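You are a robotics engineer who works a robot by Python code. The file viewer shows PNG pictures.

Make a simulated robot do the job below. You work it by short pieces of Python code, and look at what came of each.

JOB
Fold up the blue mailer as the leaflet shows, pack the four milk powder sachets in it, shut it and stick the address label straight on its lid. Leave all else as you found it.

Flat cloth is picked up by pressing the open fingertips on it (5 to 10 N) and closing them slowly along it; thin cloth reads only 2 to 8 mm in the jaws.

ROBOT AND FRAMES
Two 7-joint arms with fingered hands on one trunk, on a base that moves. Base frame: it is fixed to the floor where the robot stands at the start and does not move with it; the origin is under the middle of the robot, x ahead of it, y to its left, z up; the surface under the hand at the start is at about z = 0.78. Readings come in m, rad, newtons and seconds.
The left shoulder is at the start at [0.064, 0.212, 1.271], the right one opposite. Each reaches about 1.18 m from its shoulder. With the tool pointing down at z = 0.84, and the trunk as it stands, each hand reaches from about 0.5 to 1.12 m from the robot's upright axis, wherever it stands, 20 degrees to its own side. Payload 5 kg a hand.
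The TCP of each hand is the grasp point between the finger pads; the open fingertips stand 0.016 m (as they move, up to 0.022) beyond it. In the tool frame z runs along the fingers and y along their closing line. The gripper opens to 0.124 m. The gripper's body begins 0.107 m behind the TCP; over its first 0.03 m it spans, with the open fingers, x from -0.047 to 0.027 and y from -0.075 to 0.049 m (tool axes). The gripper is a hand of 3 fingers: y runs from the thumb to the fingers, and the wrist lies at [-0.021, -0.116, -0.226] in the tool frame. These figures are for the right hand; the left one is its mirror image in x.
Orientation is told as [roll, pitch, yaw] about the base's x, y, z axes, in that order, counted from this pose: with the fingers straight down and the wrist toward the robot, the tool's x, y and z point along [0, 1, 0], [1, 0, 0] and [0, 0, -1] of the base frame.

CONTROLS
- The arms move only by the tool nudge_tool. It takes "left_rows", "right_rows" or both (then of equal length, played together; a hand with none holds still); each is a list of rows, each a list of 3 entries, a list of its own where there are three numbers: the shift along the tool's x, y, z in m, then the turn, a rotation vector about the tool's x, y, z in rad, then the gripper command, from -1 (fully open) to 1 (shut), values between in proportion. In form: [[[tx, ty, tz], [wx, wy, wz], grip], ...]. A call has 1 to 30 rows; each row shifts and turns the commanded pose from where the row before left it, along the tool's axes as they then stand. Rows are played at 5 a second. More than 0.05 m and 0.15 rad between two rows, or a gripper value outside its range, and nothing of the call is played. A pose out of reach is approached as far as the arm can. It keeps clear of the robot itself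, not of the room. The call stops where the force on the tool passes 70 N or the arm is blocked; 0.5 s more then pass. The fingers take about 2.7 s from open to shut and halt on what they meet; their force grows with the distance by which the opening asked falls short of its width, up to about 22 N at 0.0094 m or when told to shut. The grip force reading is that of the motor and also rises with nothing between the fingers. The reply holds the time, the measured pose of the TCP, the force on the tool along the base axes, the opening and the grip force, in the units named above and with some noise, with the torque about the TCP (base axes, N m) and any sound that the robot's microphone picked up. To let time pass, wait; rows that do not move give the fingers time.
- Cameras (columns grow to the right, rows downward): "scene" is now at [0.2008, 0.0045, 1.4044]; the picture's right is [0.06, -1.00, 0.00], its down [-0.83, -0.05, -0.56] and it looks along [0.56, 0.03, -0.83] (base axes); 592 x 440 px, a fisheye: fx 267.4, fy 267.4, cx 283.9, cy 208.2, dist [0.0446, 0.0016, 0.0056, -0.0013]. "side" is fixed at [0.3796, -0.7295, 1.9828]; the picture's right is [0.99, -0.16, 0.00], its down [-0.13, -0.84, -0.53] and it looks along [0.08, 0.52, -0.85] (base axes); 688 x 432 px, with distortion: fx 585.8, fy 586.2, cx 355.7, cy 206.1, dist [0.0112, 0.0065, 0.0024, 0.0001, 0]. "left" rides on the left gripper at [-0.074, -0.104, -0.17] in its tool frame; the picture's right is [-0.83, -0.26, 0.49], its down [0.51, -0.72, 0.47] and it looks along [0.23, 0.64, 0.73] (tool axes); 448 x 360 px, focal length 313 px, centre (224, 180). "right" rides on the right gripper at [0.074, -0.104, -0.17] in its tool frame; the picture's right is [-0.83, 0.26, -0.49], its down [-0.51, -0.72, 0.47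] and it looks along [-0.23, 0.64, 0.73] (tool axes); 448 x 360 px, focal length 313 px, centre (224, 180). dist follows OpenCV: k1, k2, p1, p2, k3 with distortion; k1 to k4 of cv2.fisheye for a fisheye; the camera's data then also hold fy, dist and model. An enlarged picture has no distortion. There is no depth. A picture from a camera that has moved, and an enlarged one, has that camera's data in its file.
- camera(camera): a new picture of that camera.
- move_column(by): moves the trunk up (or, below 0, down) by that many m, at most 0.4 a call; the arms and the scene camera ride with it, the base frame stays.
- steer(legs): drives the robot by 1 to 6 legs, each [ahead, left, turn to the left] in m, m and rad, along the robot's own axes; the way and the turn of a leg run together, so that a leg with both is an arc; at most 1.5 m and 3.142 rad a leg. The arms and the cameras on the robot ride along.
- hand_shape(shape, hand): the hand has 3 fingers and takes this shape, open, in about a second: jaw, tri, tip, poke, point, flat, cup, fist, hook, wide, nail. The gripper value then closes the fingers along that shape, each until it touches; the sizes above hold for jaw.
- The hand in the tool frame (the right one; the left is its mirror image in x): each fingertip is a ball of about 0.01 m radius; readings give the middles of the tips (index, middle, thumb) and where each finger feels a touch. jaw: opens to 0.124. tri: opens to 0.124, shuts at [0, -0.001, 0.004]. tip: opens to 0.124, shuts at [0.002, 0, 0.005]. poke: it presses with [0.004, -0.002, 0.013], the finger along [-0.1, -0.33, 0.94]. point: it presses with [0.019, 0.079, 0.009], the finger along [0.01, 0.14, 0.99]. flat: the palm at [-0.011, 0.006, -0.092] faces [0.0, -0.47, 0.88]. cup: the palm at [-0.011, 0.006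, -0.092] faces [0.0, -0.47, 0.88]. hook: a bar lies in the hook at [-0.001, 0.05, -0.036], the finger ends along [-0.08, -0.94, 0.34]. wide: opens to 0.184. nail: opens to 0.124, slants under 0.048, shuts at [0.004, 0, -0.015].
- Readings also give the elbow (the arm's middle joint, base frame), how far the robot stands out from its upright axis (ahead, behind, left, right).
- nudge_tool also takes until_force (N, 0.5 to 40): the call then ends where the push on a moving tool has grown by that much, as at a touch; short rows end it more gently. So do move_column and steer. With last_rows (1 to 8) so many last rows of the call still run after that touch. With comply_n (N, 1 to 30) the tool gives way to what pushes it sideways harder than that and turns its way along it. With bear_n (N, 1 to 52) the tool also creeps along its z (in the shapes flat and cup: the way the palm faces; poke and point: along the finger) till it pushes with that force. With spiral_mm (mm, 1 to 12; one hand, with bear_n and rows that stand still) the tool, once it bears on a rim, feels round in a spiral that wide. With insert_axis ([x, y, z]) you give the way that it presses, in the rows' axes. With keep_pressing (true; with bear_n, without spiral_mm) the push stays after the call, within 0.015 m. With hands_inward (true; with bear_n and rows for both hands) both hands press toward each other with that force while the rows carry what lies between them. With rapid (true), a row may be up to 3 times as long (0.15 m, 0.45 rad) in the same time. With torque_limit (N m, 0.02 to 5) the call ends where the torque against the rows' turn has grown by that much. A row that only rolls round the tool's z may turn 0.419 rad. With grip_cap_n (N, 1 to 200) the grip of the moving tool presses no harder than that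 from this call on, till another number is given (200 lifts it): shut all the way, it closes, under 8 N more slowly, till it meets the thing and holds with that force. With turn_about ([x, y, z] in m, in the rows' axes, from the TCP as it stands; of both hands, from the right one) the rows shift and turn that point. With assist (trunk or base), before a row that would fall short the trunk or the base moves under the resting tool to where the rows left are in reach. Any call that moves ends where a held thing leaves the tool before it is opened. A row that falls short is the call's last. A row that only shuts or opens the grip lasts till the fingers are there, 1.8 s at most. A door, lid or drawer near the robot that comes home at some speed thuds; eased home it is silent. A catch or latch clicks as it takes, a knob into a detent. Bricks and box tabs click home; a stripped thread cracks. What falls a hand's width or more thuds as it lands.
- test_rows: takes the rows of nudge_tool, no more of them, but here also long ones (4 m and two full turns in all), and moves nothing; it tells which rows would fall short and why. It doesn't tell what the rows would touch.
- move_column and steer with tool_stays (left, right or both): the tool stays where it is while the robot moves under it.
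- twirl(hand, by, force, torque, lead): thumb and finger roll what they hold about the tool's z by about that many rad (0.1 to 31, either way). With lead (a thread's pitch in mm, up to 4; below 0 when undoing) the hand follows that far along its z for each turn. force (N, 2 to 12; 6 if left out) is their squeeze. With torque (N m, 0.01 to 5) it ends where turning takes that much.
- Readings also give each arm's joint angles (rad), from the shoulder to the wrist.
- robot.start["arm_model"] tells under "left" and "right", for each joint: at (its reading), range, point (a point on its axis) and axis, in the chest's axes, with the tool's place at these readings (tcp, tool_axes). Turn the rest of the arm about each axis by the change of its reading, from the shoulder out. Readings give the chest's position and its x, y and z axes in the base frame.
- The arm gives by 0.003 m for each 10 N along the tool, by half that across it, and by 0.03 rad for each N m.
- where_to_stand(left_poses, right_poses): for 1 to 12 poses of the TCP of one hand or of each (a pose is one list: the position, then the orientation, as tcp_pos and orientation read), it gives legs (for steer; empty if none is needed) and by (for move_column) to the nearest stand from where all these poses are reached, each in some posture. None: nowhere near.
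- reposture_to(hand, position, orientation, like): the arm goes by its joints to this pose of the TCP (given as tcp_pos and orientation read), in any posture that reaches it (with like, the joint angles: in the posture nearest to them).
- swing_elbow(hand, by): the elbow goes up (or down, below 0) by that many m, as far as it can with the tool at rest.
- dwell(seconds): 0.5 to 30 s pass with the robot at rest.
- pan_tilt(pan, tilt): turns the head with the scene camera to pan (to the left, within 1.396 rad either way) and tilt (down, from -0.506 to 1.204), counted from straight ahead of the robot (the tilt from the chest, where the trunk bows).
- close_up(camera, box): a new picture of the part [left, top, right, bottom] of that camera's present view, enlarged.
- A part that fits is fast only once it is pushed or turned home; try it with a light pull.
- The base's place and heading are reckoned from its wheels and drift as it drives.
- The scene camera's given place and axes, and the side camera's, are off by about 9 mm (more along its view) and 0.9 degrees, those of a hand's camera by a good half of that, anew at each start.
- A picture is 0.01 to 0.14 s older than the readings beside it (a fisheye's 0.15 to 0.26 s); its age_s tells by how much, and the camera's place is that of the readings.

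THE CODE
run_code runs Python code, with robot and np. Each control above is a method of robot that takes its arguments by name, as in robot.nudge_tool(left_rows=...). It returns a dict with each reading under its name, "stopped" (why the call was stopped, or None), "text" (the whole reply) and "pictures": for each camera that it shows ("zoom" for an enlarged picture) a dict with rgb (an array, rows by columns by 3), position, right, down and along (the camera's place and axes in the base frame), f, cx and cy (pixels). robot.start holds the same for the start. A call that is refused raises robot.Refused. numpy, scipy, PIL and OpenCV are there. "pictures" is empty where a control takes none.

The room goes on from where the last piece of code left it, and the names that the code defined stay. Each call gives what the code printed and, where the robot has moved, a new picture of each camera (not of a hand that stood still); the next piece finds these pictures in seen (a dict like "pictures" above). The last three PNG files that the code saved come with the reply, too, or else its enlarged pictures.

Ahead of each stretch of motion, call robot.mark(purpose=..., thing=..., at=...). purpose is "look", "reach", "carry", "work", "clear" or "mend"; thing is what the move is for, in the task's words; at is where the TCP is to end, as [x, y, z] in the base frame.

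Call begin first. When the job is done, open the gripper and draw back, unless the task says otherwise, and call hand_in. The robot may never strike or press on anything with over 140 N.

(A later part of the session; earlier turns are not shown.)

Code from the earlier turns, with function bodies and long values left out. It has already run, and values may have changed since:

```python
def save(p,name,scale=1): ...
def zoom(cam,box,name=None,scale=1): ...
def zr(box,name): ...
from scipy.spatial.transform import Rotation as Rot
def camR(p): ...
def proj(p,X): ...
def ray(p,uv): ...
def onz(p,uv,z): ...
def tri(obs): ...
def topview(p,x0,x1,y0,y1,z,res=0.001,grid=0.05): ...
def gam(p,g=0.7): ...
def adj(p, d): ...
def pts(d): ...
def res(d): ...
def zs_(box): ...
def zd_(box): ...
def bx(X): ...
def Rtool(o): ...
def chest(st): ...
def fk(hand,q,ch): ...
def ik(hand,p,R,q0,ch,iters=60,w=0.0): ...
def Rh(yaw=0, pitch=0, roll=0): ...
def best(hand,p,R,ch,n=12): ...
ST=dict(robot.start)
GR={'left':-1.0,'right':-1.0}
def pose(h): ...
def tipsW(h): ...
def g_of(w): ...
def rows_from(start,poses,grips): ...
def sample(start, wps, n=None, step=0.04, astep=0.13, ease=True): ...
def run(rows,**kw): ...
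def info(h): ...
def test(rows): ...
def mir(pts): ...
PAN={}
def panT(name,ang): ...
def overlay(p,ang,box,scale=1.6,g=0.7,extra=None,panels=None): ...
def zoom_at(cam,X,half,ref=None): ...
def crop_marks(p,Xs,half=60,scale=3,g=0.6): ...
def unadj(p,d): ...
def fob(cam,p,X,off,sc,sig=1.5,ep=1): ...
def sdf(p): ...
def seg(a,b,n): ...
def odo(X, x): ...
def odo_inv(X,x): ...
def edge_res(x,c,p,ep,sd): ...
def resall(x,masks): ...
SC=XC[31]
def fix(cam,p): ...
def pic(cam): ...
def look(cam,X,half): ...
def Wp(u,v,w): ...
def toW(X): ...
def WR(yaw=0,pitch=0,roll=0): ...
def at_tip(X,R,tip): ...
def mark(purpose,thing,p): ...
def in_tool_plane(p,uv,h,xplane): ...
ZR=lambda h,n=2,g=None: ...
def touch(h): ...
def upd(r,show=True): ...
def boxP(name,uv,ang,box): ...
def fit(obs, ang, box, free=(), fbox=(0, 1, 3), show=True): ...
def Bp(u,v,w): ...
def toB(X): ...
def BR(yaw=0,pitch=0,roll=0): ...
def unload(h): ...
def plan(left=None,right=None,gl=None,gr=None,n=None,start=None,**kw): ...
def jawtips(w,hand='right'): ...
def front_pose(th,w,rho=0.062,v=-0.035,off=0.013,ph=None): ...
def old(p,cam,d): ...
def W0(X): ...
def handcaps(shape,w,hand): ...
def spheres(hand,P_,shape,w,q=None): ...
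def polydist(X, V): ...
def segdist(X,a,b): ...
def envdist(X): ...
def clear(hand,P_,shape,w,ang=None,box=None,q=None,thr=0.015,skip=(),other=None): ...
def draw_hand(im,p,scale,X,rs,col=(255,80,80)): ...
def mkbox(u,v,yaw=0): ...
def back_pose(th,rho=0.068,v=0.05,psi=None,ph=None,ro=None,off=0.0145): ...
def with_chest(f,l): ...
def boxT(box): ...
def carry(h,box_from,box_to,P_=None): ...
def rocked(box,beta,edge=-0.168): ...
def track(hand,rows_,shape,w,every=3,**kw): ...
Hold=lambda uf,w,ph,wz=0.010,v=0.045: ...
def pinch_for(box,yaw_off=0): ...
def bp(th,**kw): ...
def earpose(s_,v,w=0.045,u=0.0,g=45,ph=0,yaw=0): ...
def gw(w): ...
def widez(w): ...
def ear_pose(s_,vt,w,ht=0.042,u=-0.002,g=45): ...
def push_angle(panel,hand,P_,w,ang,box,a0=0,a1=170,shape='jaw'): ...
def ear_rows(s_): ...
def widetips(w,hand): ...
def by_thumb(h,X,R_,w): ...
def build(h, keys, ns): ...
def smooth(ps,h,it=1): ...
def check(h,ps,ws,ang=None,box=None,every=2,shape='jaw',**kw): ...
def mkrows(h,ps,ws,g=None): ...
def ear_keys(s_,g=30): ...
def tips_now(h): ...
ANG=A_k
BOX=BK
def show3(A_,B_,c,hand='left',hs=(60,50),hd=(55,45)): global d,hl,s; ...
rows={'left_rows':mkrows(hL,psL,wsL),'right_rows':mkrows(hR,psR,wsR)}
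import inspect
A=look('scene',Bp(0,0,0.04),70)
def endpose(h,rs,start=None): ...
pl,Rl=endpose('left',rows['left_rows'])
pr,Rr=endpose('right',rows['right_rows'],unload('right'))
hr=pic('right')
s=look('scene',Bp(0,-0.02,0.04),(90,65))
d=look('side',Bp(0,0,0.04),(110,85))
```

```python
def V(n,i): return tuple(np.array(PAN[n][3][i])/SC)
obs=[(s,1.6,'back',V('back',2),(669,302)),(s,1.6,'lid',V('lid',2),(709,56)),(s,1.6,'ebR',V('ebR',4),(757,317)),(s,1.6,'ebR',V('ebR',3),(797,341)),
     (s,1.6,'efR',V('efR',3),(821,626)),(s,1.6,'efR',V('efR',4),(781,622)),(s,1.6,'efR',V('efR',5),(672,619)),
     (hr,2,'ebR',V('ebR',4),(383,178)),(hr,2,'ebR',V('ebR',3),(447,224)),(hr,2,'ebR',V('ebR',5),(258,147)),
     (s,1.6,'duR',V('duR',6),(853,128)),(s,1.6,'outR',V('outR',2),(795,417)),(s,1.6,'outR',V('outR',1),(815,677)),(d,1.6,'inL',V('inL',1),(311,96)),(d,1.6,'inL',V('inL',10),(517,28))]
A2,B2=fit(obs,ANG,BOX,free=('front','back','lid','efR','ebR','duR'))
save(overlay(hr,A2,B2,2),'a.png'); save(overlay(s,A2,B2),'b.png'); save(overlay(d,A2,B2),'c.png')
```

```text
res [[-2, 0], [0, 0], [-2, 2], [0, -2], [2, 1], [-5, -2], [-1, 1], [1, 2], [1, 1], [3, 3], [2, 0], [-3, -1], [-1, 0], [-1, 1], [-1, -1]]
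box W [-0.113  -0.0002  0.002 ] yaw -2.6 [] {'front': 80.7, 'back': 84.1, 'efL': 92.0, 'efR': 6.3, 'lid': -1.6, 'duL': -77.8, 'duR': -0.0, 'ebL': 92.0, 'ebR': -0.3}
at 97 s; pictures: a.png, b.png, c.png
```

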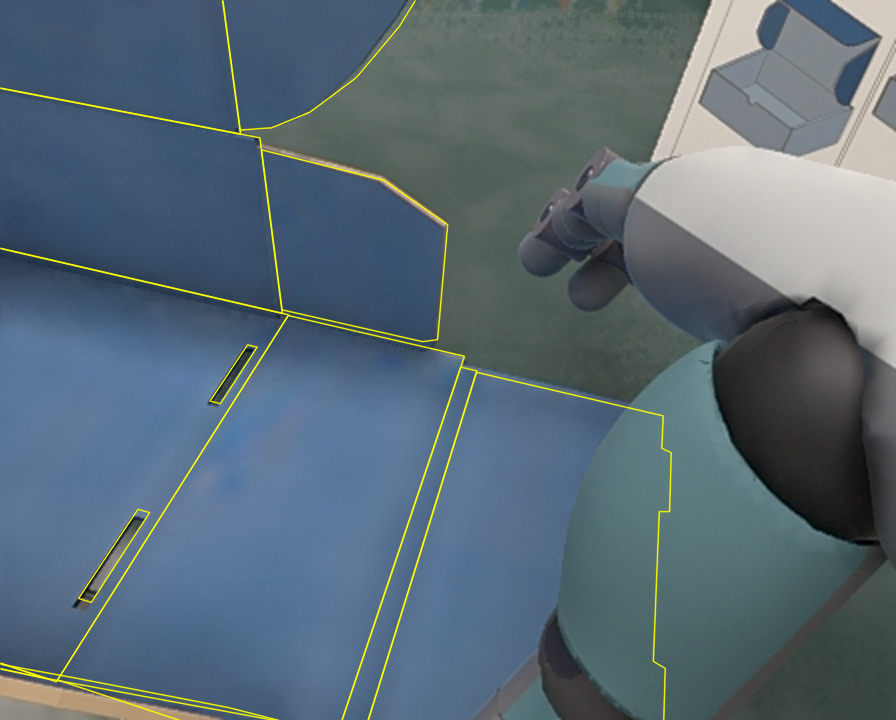

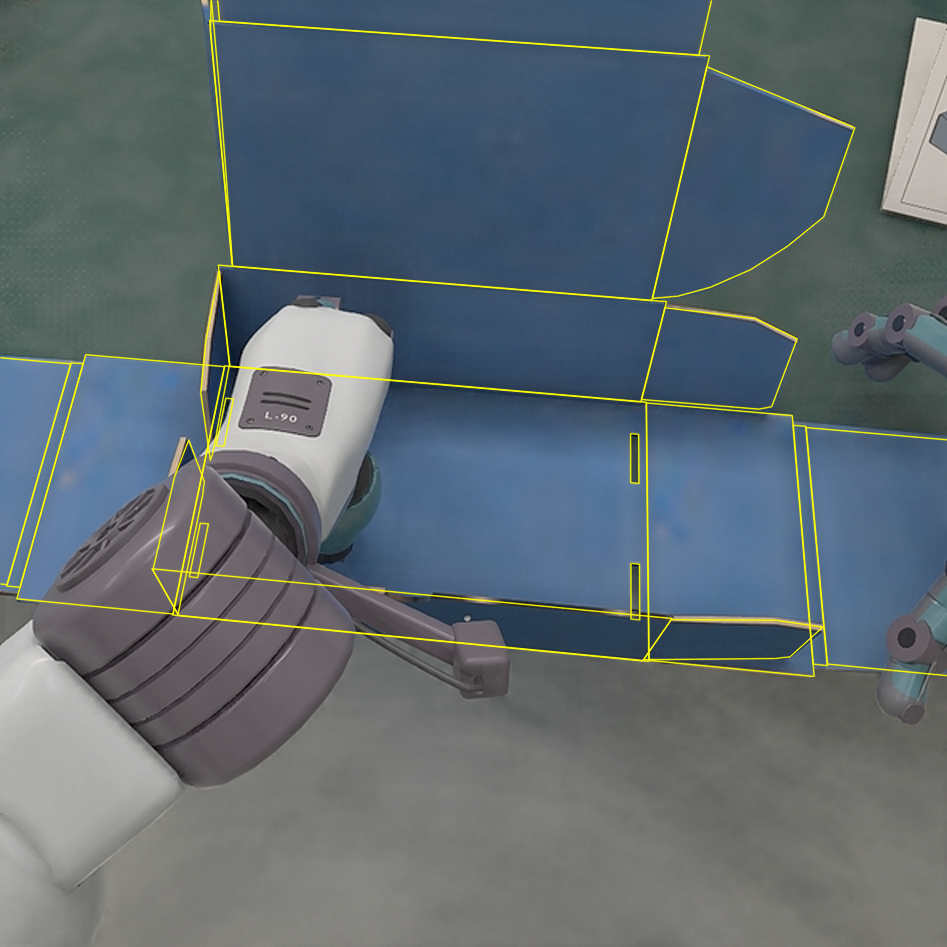

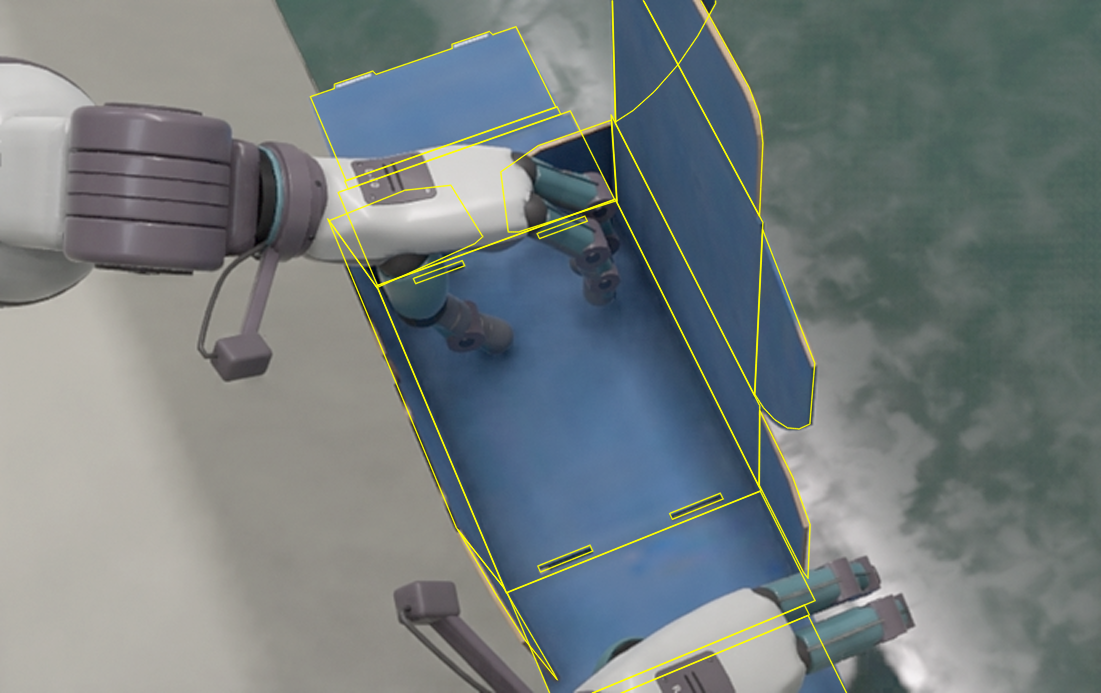

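```python
ANG,BOX=A2,B2
K=ear_keys(-1)
for P_,w in K: print(round(w,3), toB(P_[0]+P_[1]@np.array([0,0,widez(w)])))
keys=[(ear_pose(-1,0.205,0.173,ht=0.033,u=0.003,g=29),0.184),(ear_pose(-1,0.178,0.173,ht=0.027,u=0.003,g=30),0.184)]+[(P_,w) for P_,w in K[1:10]]
ps,ws=build('right',keys,[2,2]+[1]*9)
ws[:4]=[0.184,0.184,0.184,0.17]
check('right',ps,[min(w,0.173) for w in ws],ANG,BOX,every=1,other=spheres('left',pose('left'),'jaw',0.048,ST['left_joint angles']))
```

```text
0.17 [ 0.001 -0.176  0.026]
0.157 [ 0.001  -0.1767  0.0267]
0.145 [ 0.001  -0.1775  0.028 ]
0.132 [ 0.001  -0.1775  0.0292]
0.119 [ 0.001  -0.1768  0.0305]
0.106 [ 0.001  -0.1753  0.0317]
0.094 [ 0.001  -0.1729  0.0332]
0.081 [ 0.001  -0.1695  0.0347]
0.068 [ 0.001  -0.1632  0.0361]
0.055 [ 0.001  -0.1582  0.0376]
0.043 [ 0.001  -0.1488  0.038 ]
0.03 [ 0.001  -0.1364  0.038 ]
   right 0 e0.000  ['table/mid0 2', 'efR/th0 15', 'ebR/idx0 7', 'outR/th0 13']
   right 1 e0.000  ['table/mid0 0', 'efR/th0 6', 'ebR/idx1 3', 'outR/th0 11']
   right 2 e0.000  ['table/mid0 -3', 'efR/th1 -2', 'ebR/idx1 -4', 'outR/th0 9']
   right 3 e0.000  ['table/mid0 -6', 'efR/th1 -13', 'ebR/idx2 -12', 'outR/th0 5']
   right 4 e0.000  ['table/mid0 0', 'efR/th1 -13', 'ebR/idx1 -13', 'outR/mid0 3']
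   right 5 e0.000  ['table/mid0 5', 'efR/th1 -14', 'ebR/idx1 -13', 'outR/mid0 3', 'spR/mid0 12']
   right 6 e0.000  ['table/mid0 10', 'efR/th1 -14', 'ebR/mid0 -10', 'outR/mid0 7', 'spR/mid0 11']
   right 7 e0.000  ['table/mid0 12', 'efR/th1 -8', 'ebR/mid0 -6', 'outR/mid0 9', 'spR/mid0 13']
   right 8 e0.000  ['table/mid0 14', 'efR/th1 -3', 'ebR/mid1 -5', 'outR/mid0 11', 'spR/mid0 15']
   right 9 e0.000  ['table/mid0 15', 'efR/th1 3', 'ebR/mid1 -1', 'outR/mid0 12']
   right 10 e0.000  ['efR/th1 9', 'ebR/mid1 4', 'outR/mid0 13']
   right 11 e0.000  ['efR/th1 15', 'ebR/mid1 5', 'outR/mid0 15']
   right 12 e0.000 [ 0.58  1.03 -0.65  2.27  0.52 -0.86  1.27] ['ebR/mid2 6']
at 97 s; pictures: none, as the robot has not moved
```

```python
rows={'right_rows':mkrows('right',ps,ws)}
mark('work','blue mailer: fold the right ears in',ps[-1][0])
r=run(rows)
print(toB(tipsW('right')),touch('right')); info('left')
s=look('scene',Bp(0,-0.06,0.04),(70,55)); save(overlay(s,ANG,BOX,panels=['base','front','back']),'b.png')
```

```text
max step 0.014 0.012 13
t=99.6 stopped: None []
  right p [ 0.2824 -0.0378  0.8225] o [29.9  0.1 17.6] F [-0.1, -0.7, -0.7] T [0.03, 0.02, 0.02] w 0.1052 gf 22.7 elb [0.0551, -0.6108, 1.0151] q [0.59, 1.023, -0.658, 2.269, 0.525, -0.873, 1.264]
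[[ 0.0729 -0.1526  0.0466]
 [ 0.0525 -0.1701  0.0291]
 [-0.0554 -0.1578  0.0374]] [None, array([-0.0753, -0.168 ,  0.0299]), array([-0.1674, -0.1498,  0.0392])]
  left p [0.2257 0.1604 0.8101] o [  0.2 -17.6  17. ] F [-1.3, 5.7, 12.9] T [-0.02, 0.45, -0.22] w 0.0501 gf 0.1 elb [-0.309, 0.3381, 0.8394] q [0.492, 0.466, -0.691, 2.286, -0.251, -1.326, 0.794]
at 100 s; pictures: scene, right, side, b.png
```

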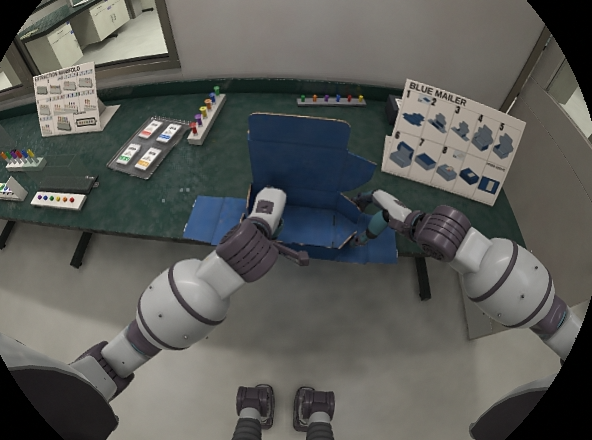

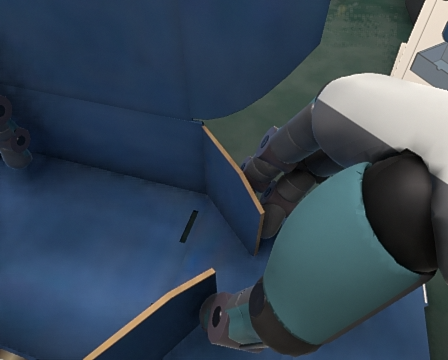

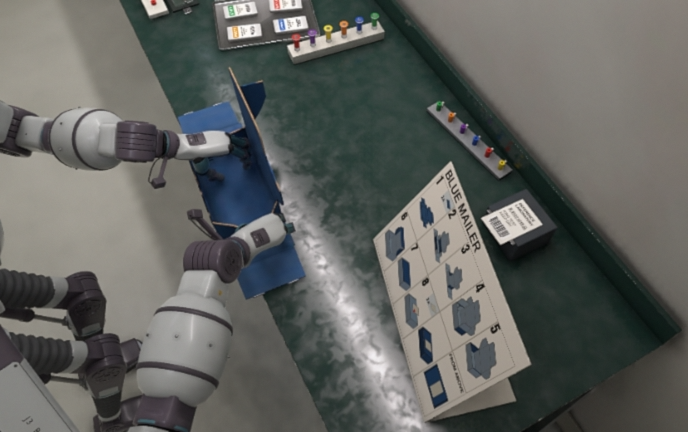

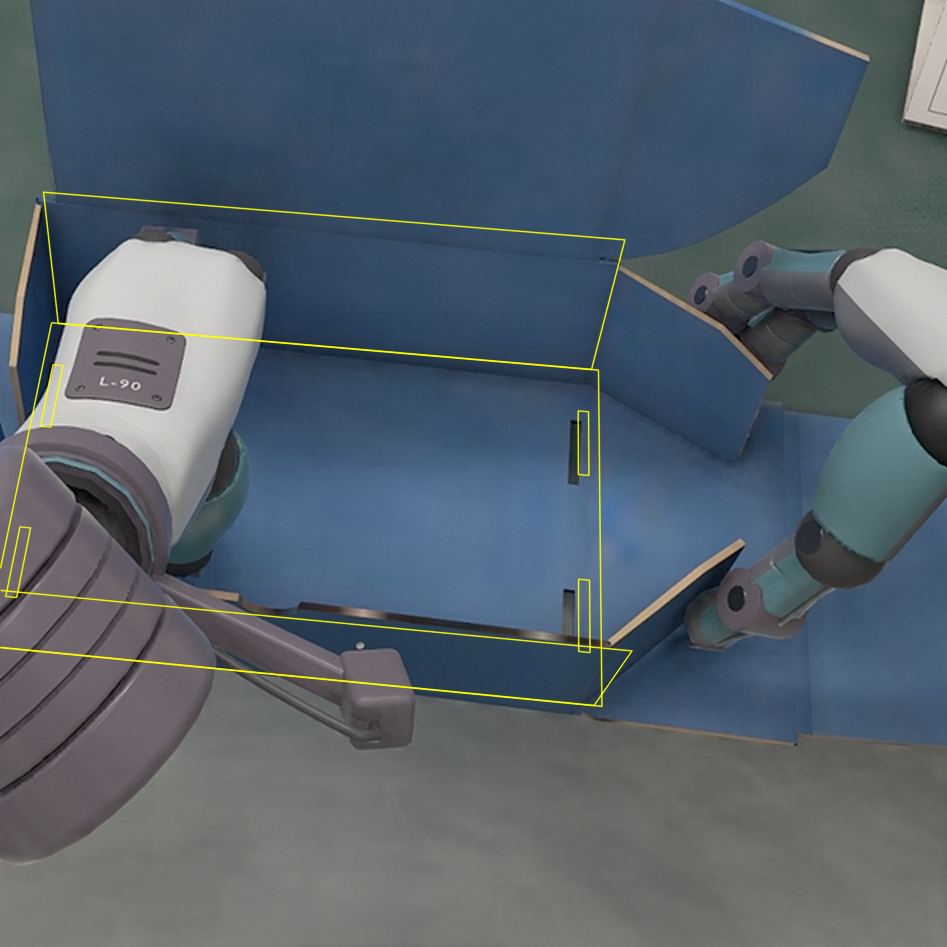

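```python
hr=pic('right'); s=look('scene',Bp(0,-0.06,0.04),(70,55)); d=look('side',Bp(0,0,0.04),(110,85))
save(overlay(hr,ANG,BOX,2,panels=['base']),'a.png'); save(overlay(s,ANG,BOX,panels=['base']),'b.png'); save(overlay(d,ANG,BOX,panels=['base']),'c.png')
print(toB(tips_now('right')))
```

```text
[[ 0.0326 -0.15    0.042 ]
 [ 0.0127 -0.1699  0.031 ]
 [-0.015  -0.158   0.042 ]]
at 101 s; pictures: scene, right, side, a.png, b.png, c.png
```

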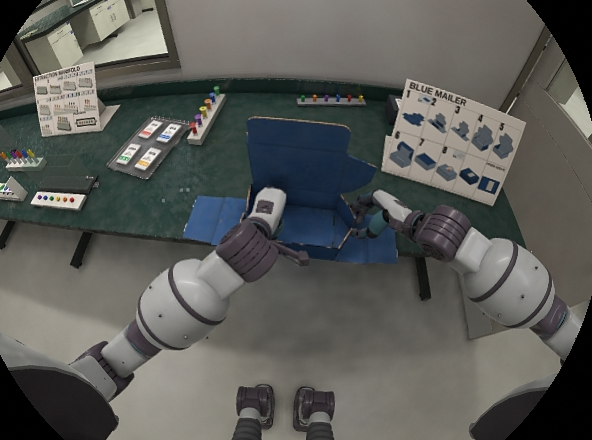

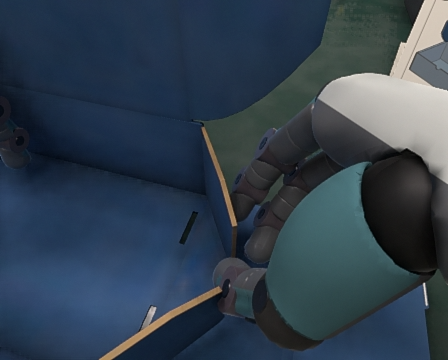

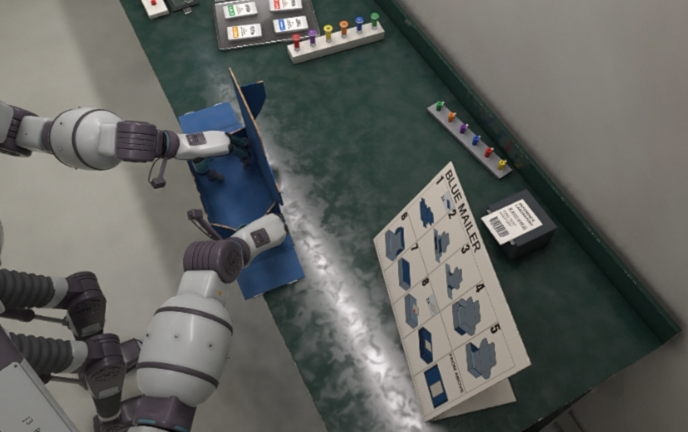

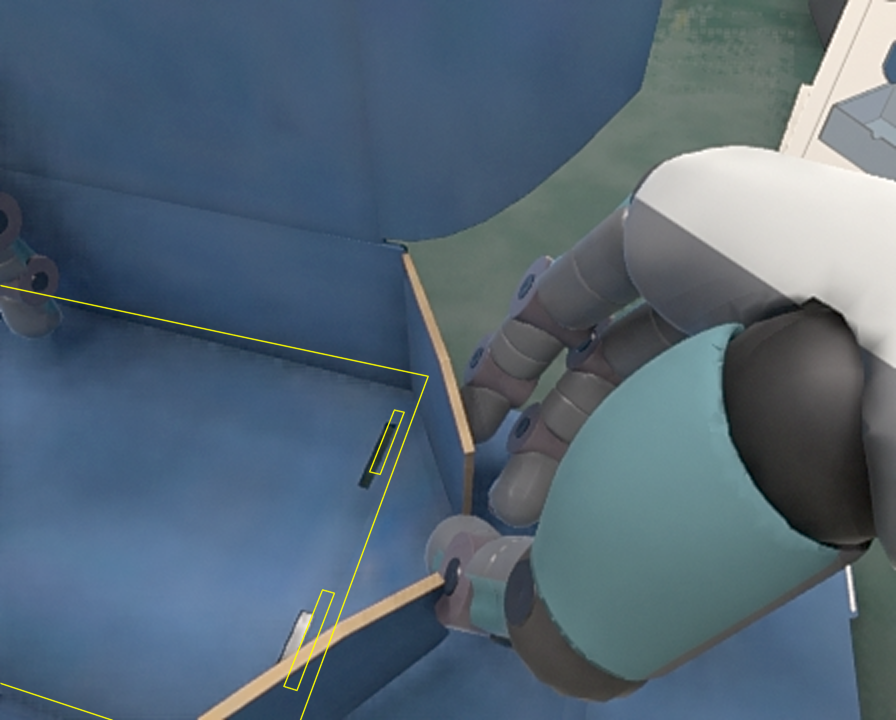

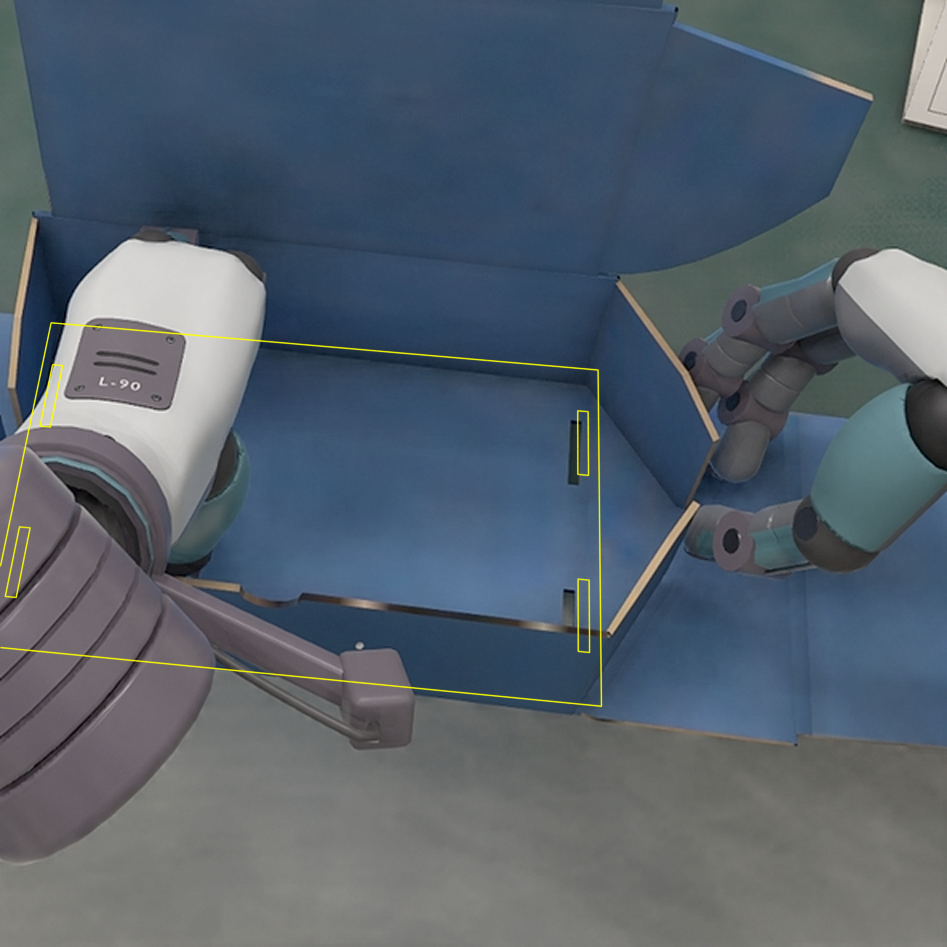

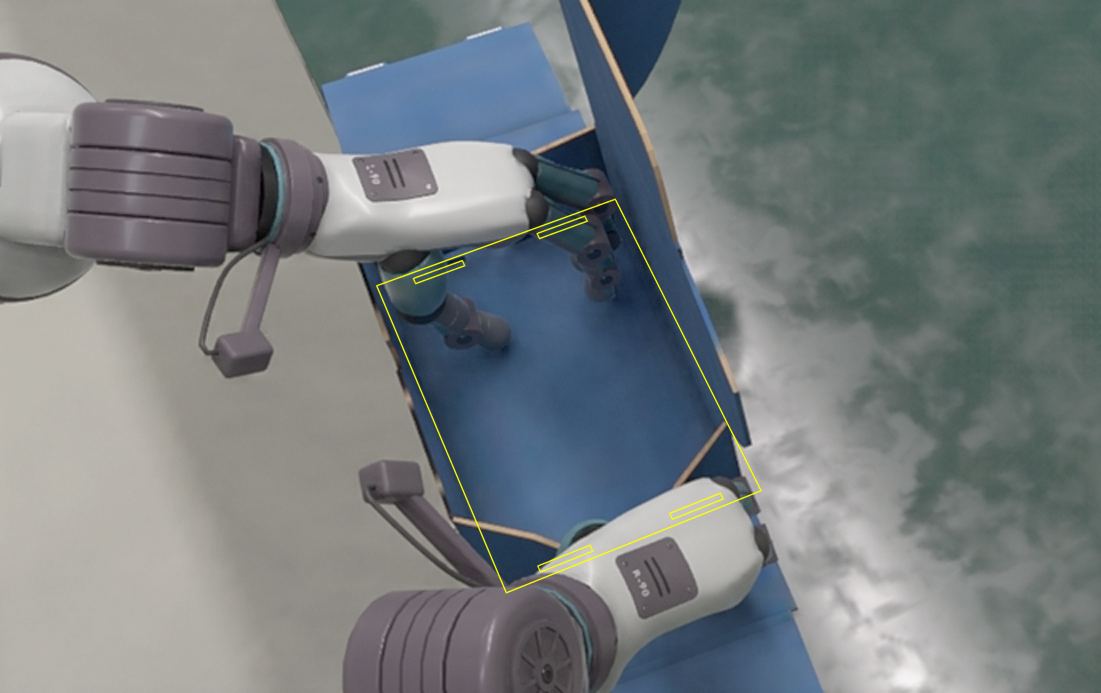

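```python
obs=[(s,1.6,'outR',V('outR',1),(797,744)),(s,1.6,'ebR',V('ebR',5),(618,279)),(s,1.6,'ebR',V('ebR',4),(684,373)),(s,1.6,'ebR',V('ebR',3),(714,441)),
     (s,1.6,'efR',V('efR',5),(607,633)),(s,1.6,'efR',V('efR',3),(694,503)),(s,1.6,'lid',V('lid',2),(675,22)),(s,1.6,'duR',V('duR',6),(872,99)),
     (hr,2,'ebR',V('ebR',5),(404,254)),(hr,2,'ebR',V('ebR',3),(465,451)),(hr,2,'efR',V('efR',3),(437,574)),
     (d,1.6,'inL',V('inL',1),(322,85)),(d,1.6,'inL',V('inL',10),(531,22)),(d,1.6,'efR',V('efR',5),(455,519)),(d,1.6,'ebR',V('ebR',5),(724,423)),(s,1.6,'ebL',V('ebL',5),(37,219)),(s,1.6,'ebL',V('ebL',4),(20,300))]
A2,B2=fit(obs[:-1],dict(ANG,efR=55,ebR=55),BOX,free=('front','back','lid','efR','ebR','duR'))
T=tips_now('right')
save(overlay(hr,A2,B2,2,extra=T),'a.png'); save(overlay(s,A2,B2,extra=T),'b.png'); save(overlay(d,A2,B2),'c.png')
ANG,BOX=A2,B2
print(toB(T)); 
for n in ('efR','ebR'): print(n,toB(boxP(n,PAN[n][3],ANG,BOX)))
```

```text
res [[-1, 1], [0, 3], [-1, 4], [-2, 3], [0, 3], [26, 20], [3, 0], [2, 0], [0, 1], [3, -4], [-1, -19], [-1, -1], [-2, -2], [6, -5], [5, -4], [-2, -3]]
box W [-0.1138  0.0047  0.002 ] yaw -4.8 [] {'front': 88.3, 'back': 93.3, 'efL': 92.0, 'efR': 54.1, 'lid': 1.1, 'duL': -77.8, 'duR': -3.0, 'ebL': 92.0, 'ebR': 55.6}
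[[ 0.0394 -0.1535  0.042 ]
 [ 0.0202 -0.1742  0.031 ]
 [-0.0079 -0.1633  0.042 ]]
efR [[-0.0788 -0.118   0.004 ]
 [-0.0257 -0.1565  0.0056]
 [-0.0205 -0.1604  0.0088]
 [-0.0221 -0.1604  0.0649]
 [-0.0425 -0.1459  0.0771]
 [-0.081  -0.118   0.0786]]
ebR [[ 0.0786 -0.118   0.004 ]
 [ 0.0245 -0.1551  0.0009]
 [ 0.019  -0.1588  0.0036]
 [ 0.0158 -0.1588  0.0597]
 [ 0.0354 -0.1448  0.0736]
 [ 0.0743 -0.118   0.0786]]
at 101 s; pictures: scene, side, a.png, b.png, c.png
```

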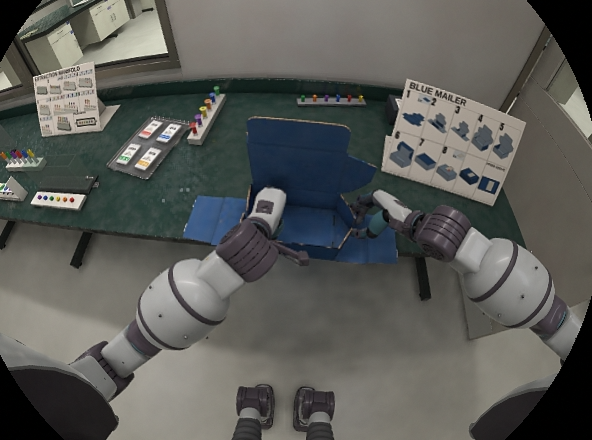

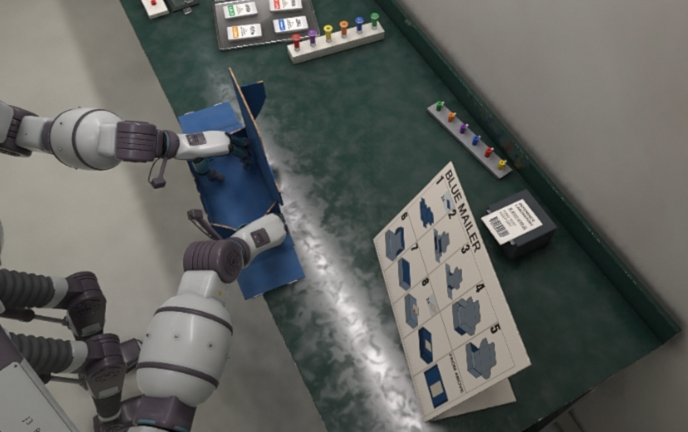

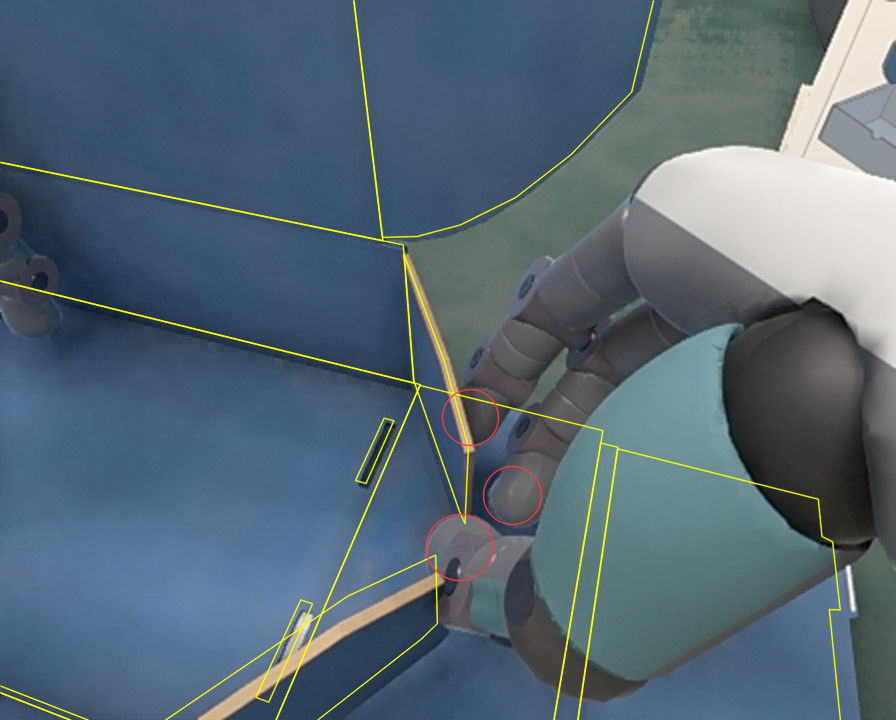

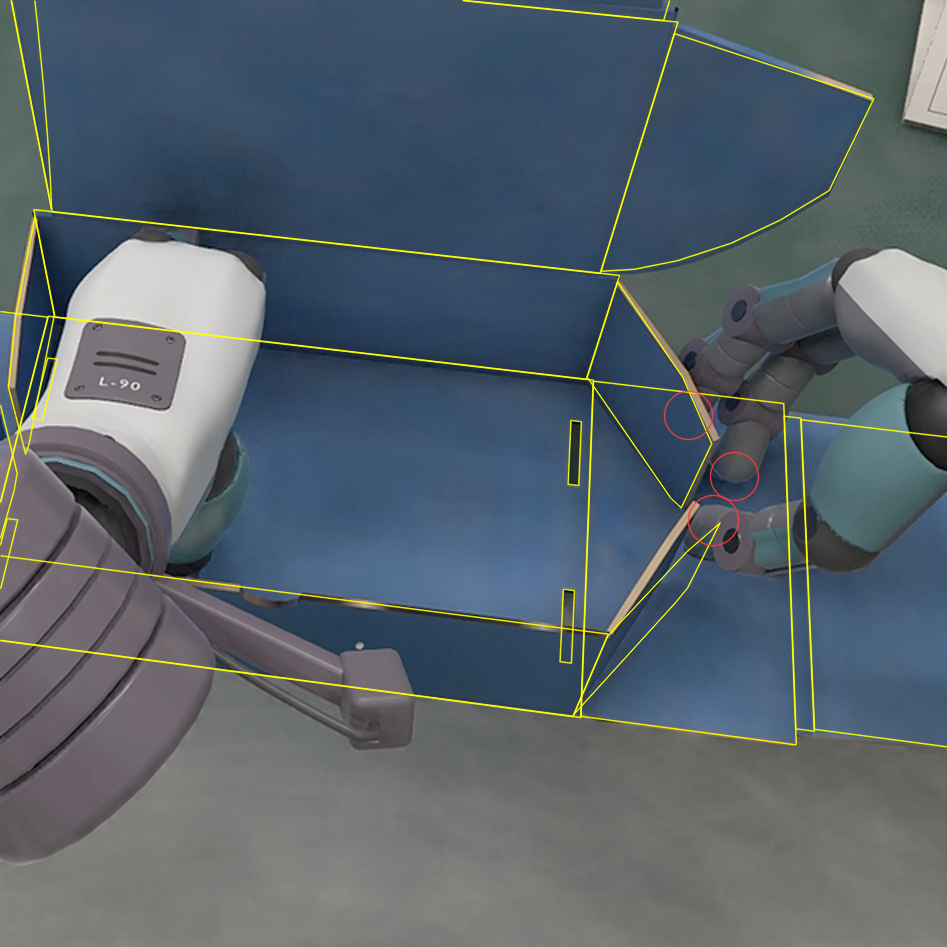

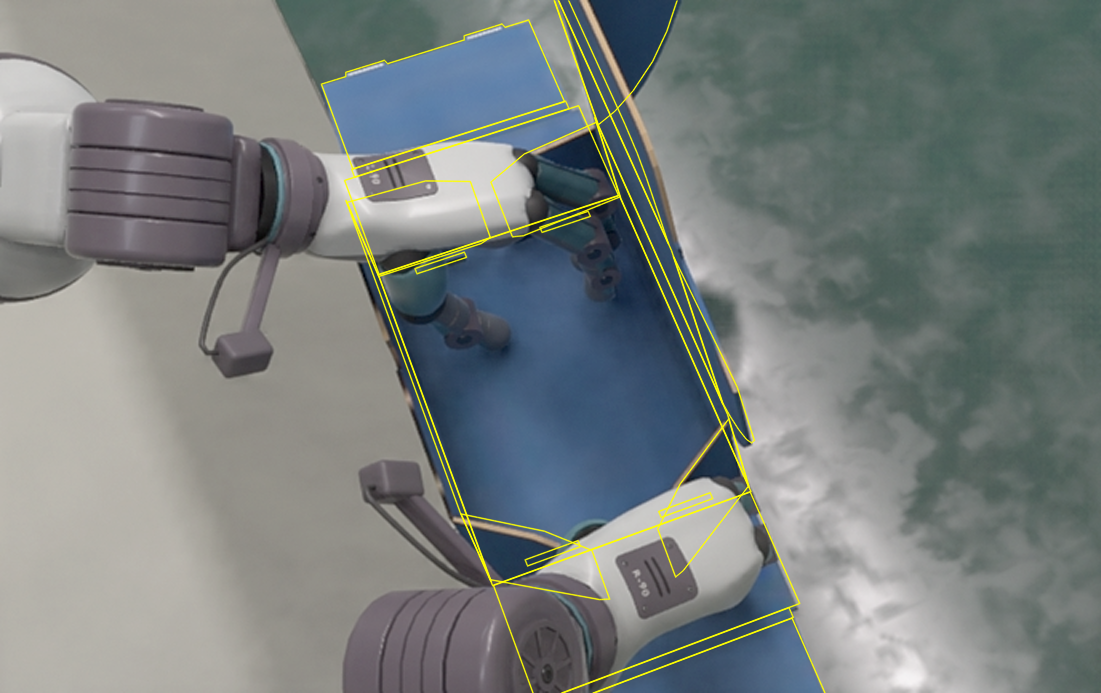

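```python
hr=pic('right'); s=look('scene',Bp(0,-0.13,0.04),(40,35)); d=look('side',Bp(0,-0.12,0.04),(50,40))
T=tips_now('right'); print(toB(T))
save(overlay(hr,ANG,BOX,2,extra=T,panels=['efR']),'a.png'); save(overlay(s,ANG,BOX,extra=T,panels=['efR']),'b.png'); save(overlay(d,ANG,BOX,panels=['efR']),'c.png')
```

```text
[[ 0.0394 -0.1535  0.042 ]
 [ 0.0202 -0.1742  0.031 ]
 [-0.0079 -0.1633  0.042 ]]
at 101 s; pictures: scene, side, a.png, b.png, c.png
```

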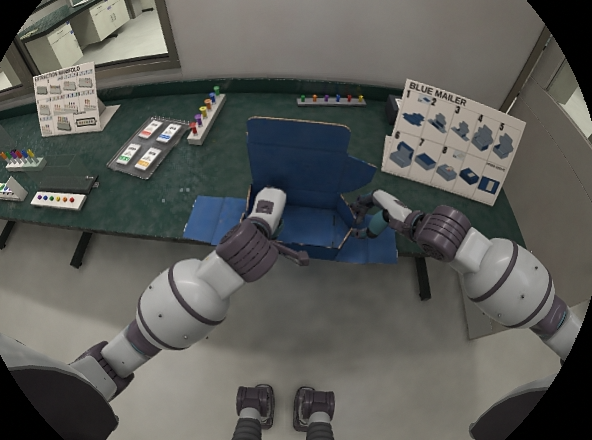

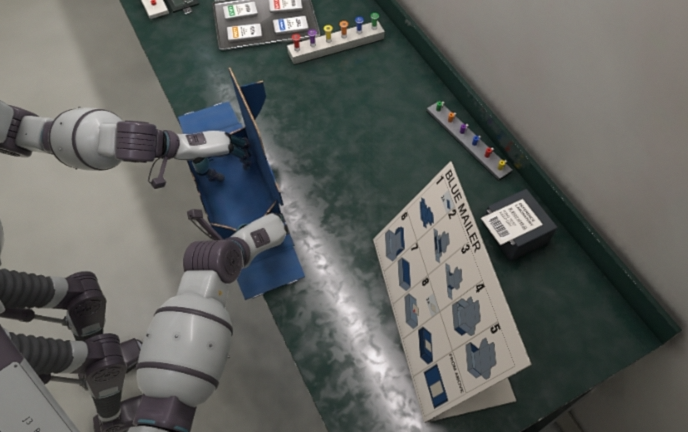

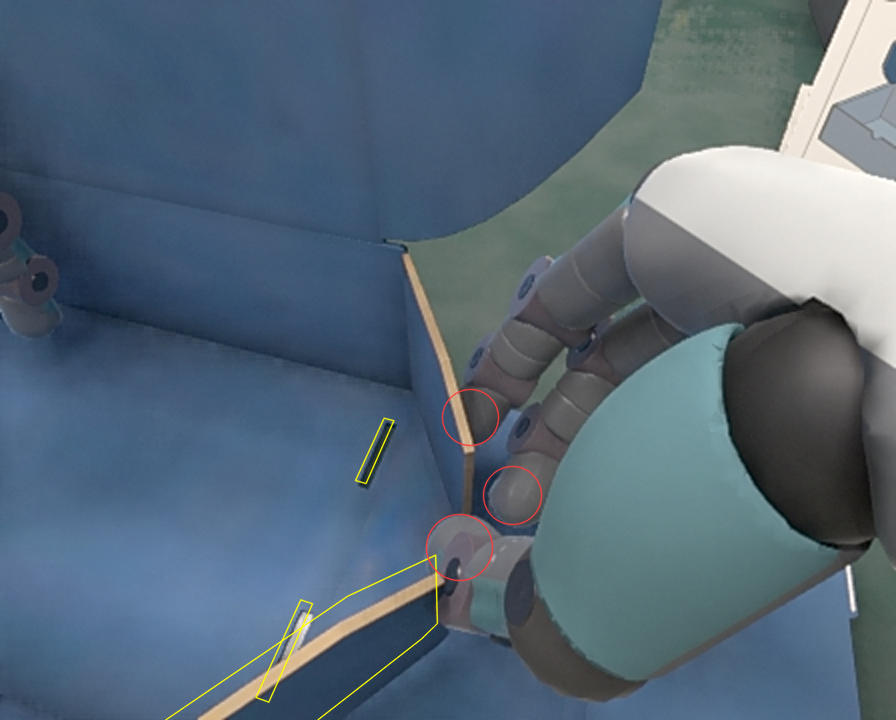

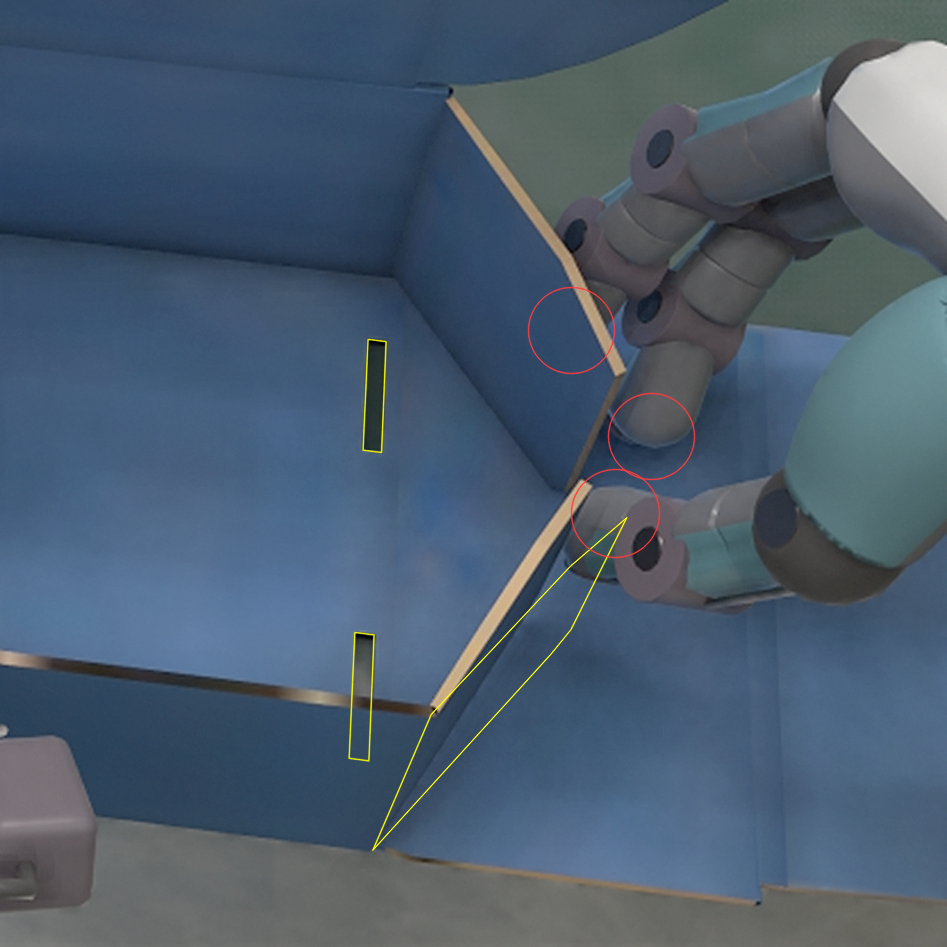

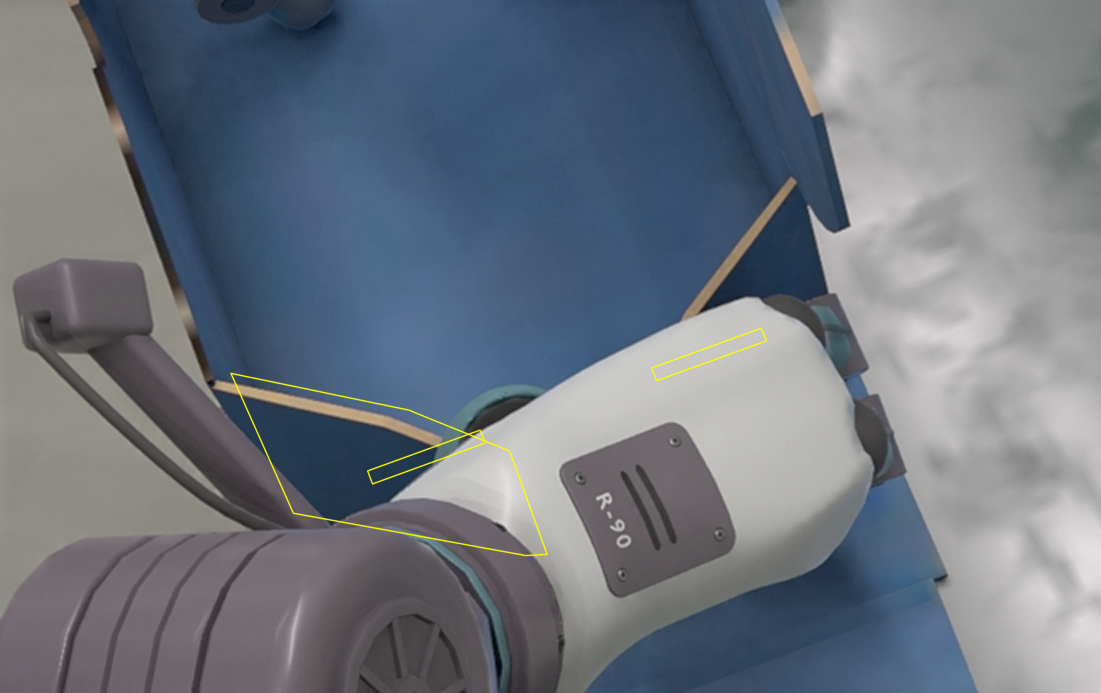

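```python
obs=[(hr,2,'efR',V('efR',3),(437,574)),(hr,2,'efR',V('efR',4),(338,624)),(d,1.6,'efR',V('efR',5),(216,382)),(d,1.6,'efR',V('efR',4),(390,417))]
ANG,_=fit(obs,ANG,BOX,free=('front','efR'),fbox=())
p0,R0_=pose('right'); idx=tips_now('right')[0]
def by_idx(X,R_,w,h='right'): return at_tip(X,R_,widetips(w,h)[0])
Xi=Bp(0.041,-0.157,0.042)
keys=[(by_idx(Xi,BR(16,0,30),0.042),0.056),(by_idx(Xi,BR(22,0,30),0.05),0.07),(by_idx(Xi,BR(22,0,30),0.07),0.07)]
ps,ws=build('right',keys,[2,1,3]); ws=[0.0555,0.0555,0.07,0.07,0.07,0.07]
for P_,w in zip(ps,[0.03,0.03,0.04,0.05,0.06,0.07]): print(toB(P_[0]+widetips(w,'right')@P_[1].T).round(3).tolist())
check('right',ps,[0.03,0.03,0.04,0.05,0.06,0.07],dict(ANG,efR=36),BOX,every=1)
rows={'right_rows':mkrows('right',ps,ws)}
print(robot.test_rows(**rows)['text'][:300])
```

```text
res [[0, -1], [4, -4], [-3, -1], [-3, 1]]
box W [-0.1138  0.0047  0.002 ] yaw -4.8 [] {'front': 84.7, 'back': 93.3, 'efL': 92.0, 'efR': 51.9, 'lid': 1.1, 'duL': -77.8, 'duR': -3.0, 'ebL': 92.0, 'ebR': 55.6}
[[0.035, -0.156, 0.042], [0.038, -0.176, 0.029], [-0.014, -0.172, 0.039]]
[[0.035, -0.159, 0.042], [0.041, -0.179, 0.029], [-0.011, -0.18, 0.039]]
[[0.036, -0.159, 0.042], [0.044, -0.178, 0.029], [-0.017, -0.189, 0.039]]
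[[0.038, -0.158, 0.042], [0.046, -0.177, 0.029], [-0.025, -0.192, 0.039]]
[[0.039, -0.158, 0.042], [0.047, -0.177, 0.029], [-0.032, -0.195, 0.039]]
[[0.041, -0.157, 0.042], [0.049, -0.176, 0.029], [-0.04, -0.198, 0.039]]
   right 0 e0.000  ['efR/th1 4', 'ebR/idx0 -6', 'duR/idx2 14']
   right 1 e0.000  ['efR/th1 13', 'ebR/idx0 -3', 'duR/idx2 11']
   right 2 e0.000  ['efR/th0 13', 'ebR/idx0 -2', 'duR/idx2 10']
   right 3 e0.000  ['efR/th0 9', 'ebR/idx0 -2', 'duR/idx2 12']
   right 4 e0.000  ['efR/th0 6', 'ebR/idx0 -2', 'duR/idx2 14']
   right 5 e0.000 [ 0.78  1.16 -0.83  2.16  1.04 -0.64  0.72] ['efR/th0 8', 'ebR/idx0 -1']
  max step 0.006 0.12 6
every row is in reach
right fingertips at the last pose, as now bent (base frame): [[0.3, -0.032, 0.823], [0.297, -0.06, 0.812], [0.267, -0.067, 0.823]]
at 101 s; pictures: scene, side
```

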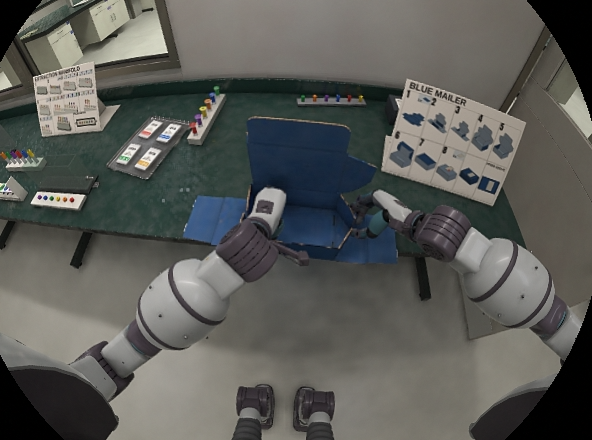

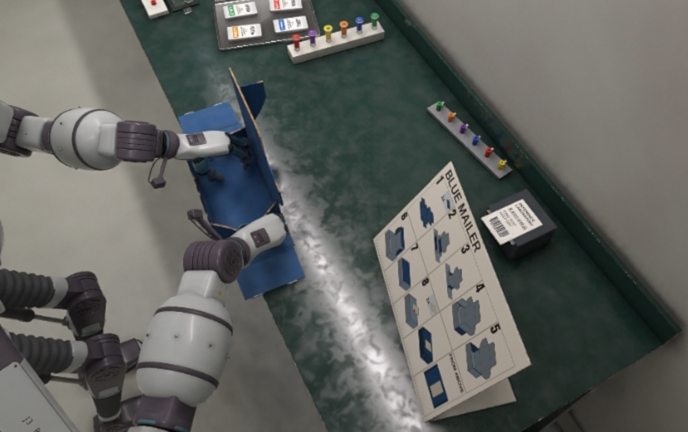

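```python
for i in range(3): rows['right_rows'][i][2]=GR['right']
mark('mend','blue mailer: thumb back behind the front right ear',ps[-1][0])
r=run(rows)
print(toB(tipsW('right')),touch('right'))
```

```text
t=101.6 stopped: stopped in row 3 (right hand): the held thing left the tool; the commanded pose is now the measured one []
  right p [ 0.2871 -0.0439  0.823 ] o [29.9 -0.1 25.2] F [0.3, -0.9, 0.1] T [-0.02, 0.01, -0.06] w 0.0454 gf 0.0 elb [0.0714, -0.6206, 1.0439] q [0.668, 1.086, -0.723, 2.22, 0.702, -0.757, 1.091]
[[ 0.0442 -0.1547  0.0423]
 [ 0.0477 -0.1769  0.0291]
 [-0.0239 -0.1748  0.0385]] [array([-0.0876, -0.147 ,  0.0416]), None, None]
at 102 s; pictures: scene, right, side
```

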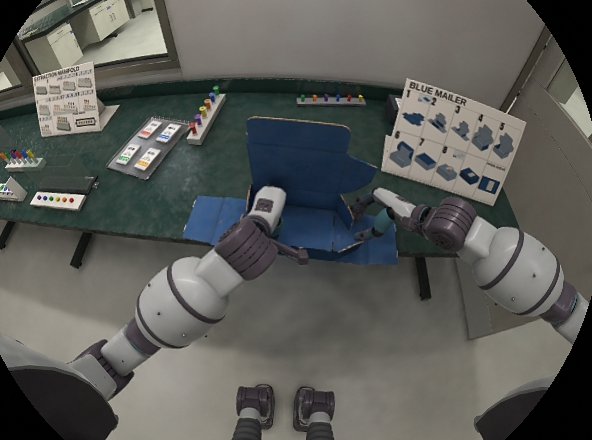

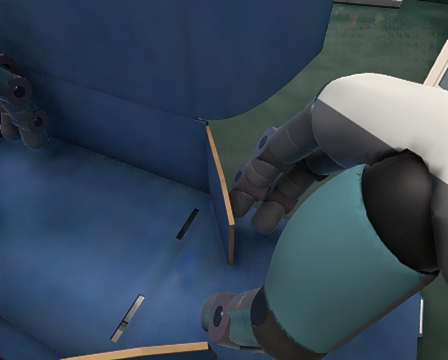

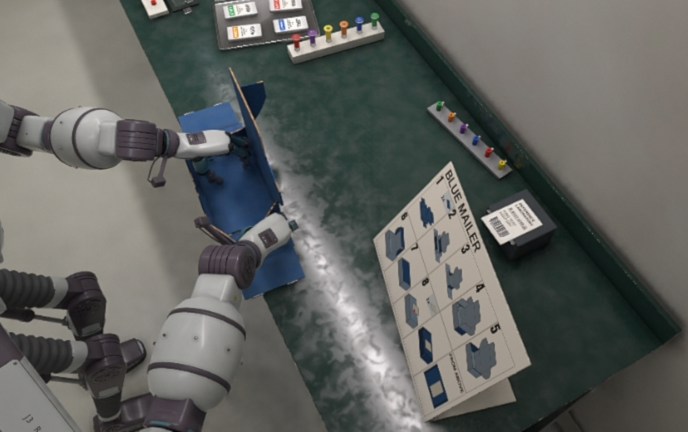

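```python
hr=pic('right'); s=look('scene',Bp(0,-0.13,0.04),(40,35)); d=look('side',Bp(0,-0.12,0.04),(50,40))
T=tips_now('right'); print(toB(T)); print(GR)
A_=dict(ANG,efR=30,front=82)
save(overlay(hr,A_,BOX,2,extra=T,panels=['efR','ebR']),'a.png'); save(overlay(s,A_,BOX,extra=T,panels=['efR','ebR']),'b.png'); save(overlay(d,A_,BOX,panels=['efR','ebR']),'c.png')
```

```text
[[ 0.0491 -0.152   0.041 ]
 [ 0.0506 -0.1732  0.028 ]
 [-0.0273 -0.1735  0.037 ]]
{'left': 0.4565217391304347, 'right': 0.23913043478260865}
at 102 s; pictures: scene, right, side, a.png, b.png, c.png
```

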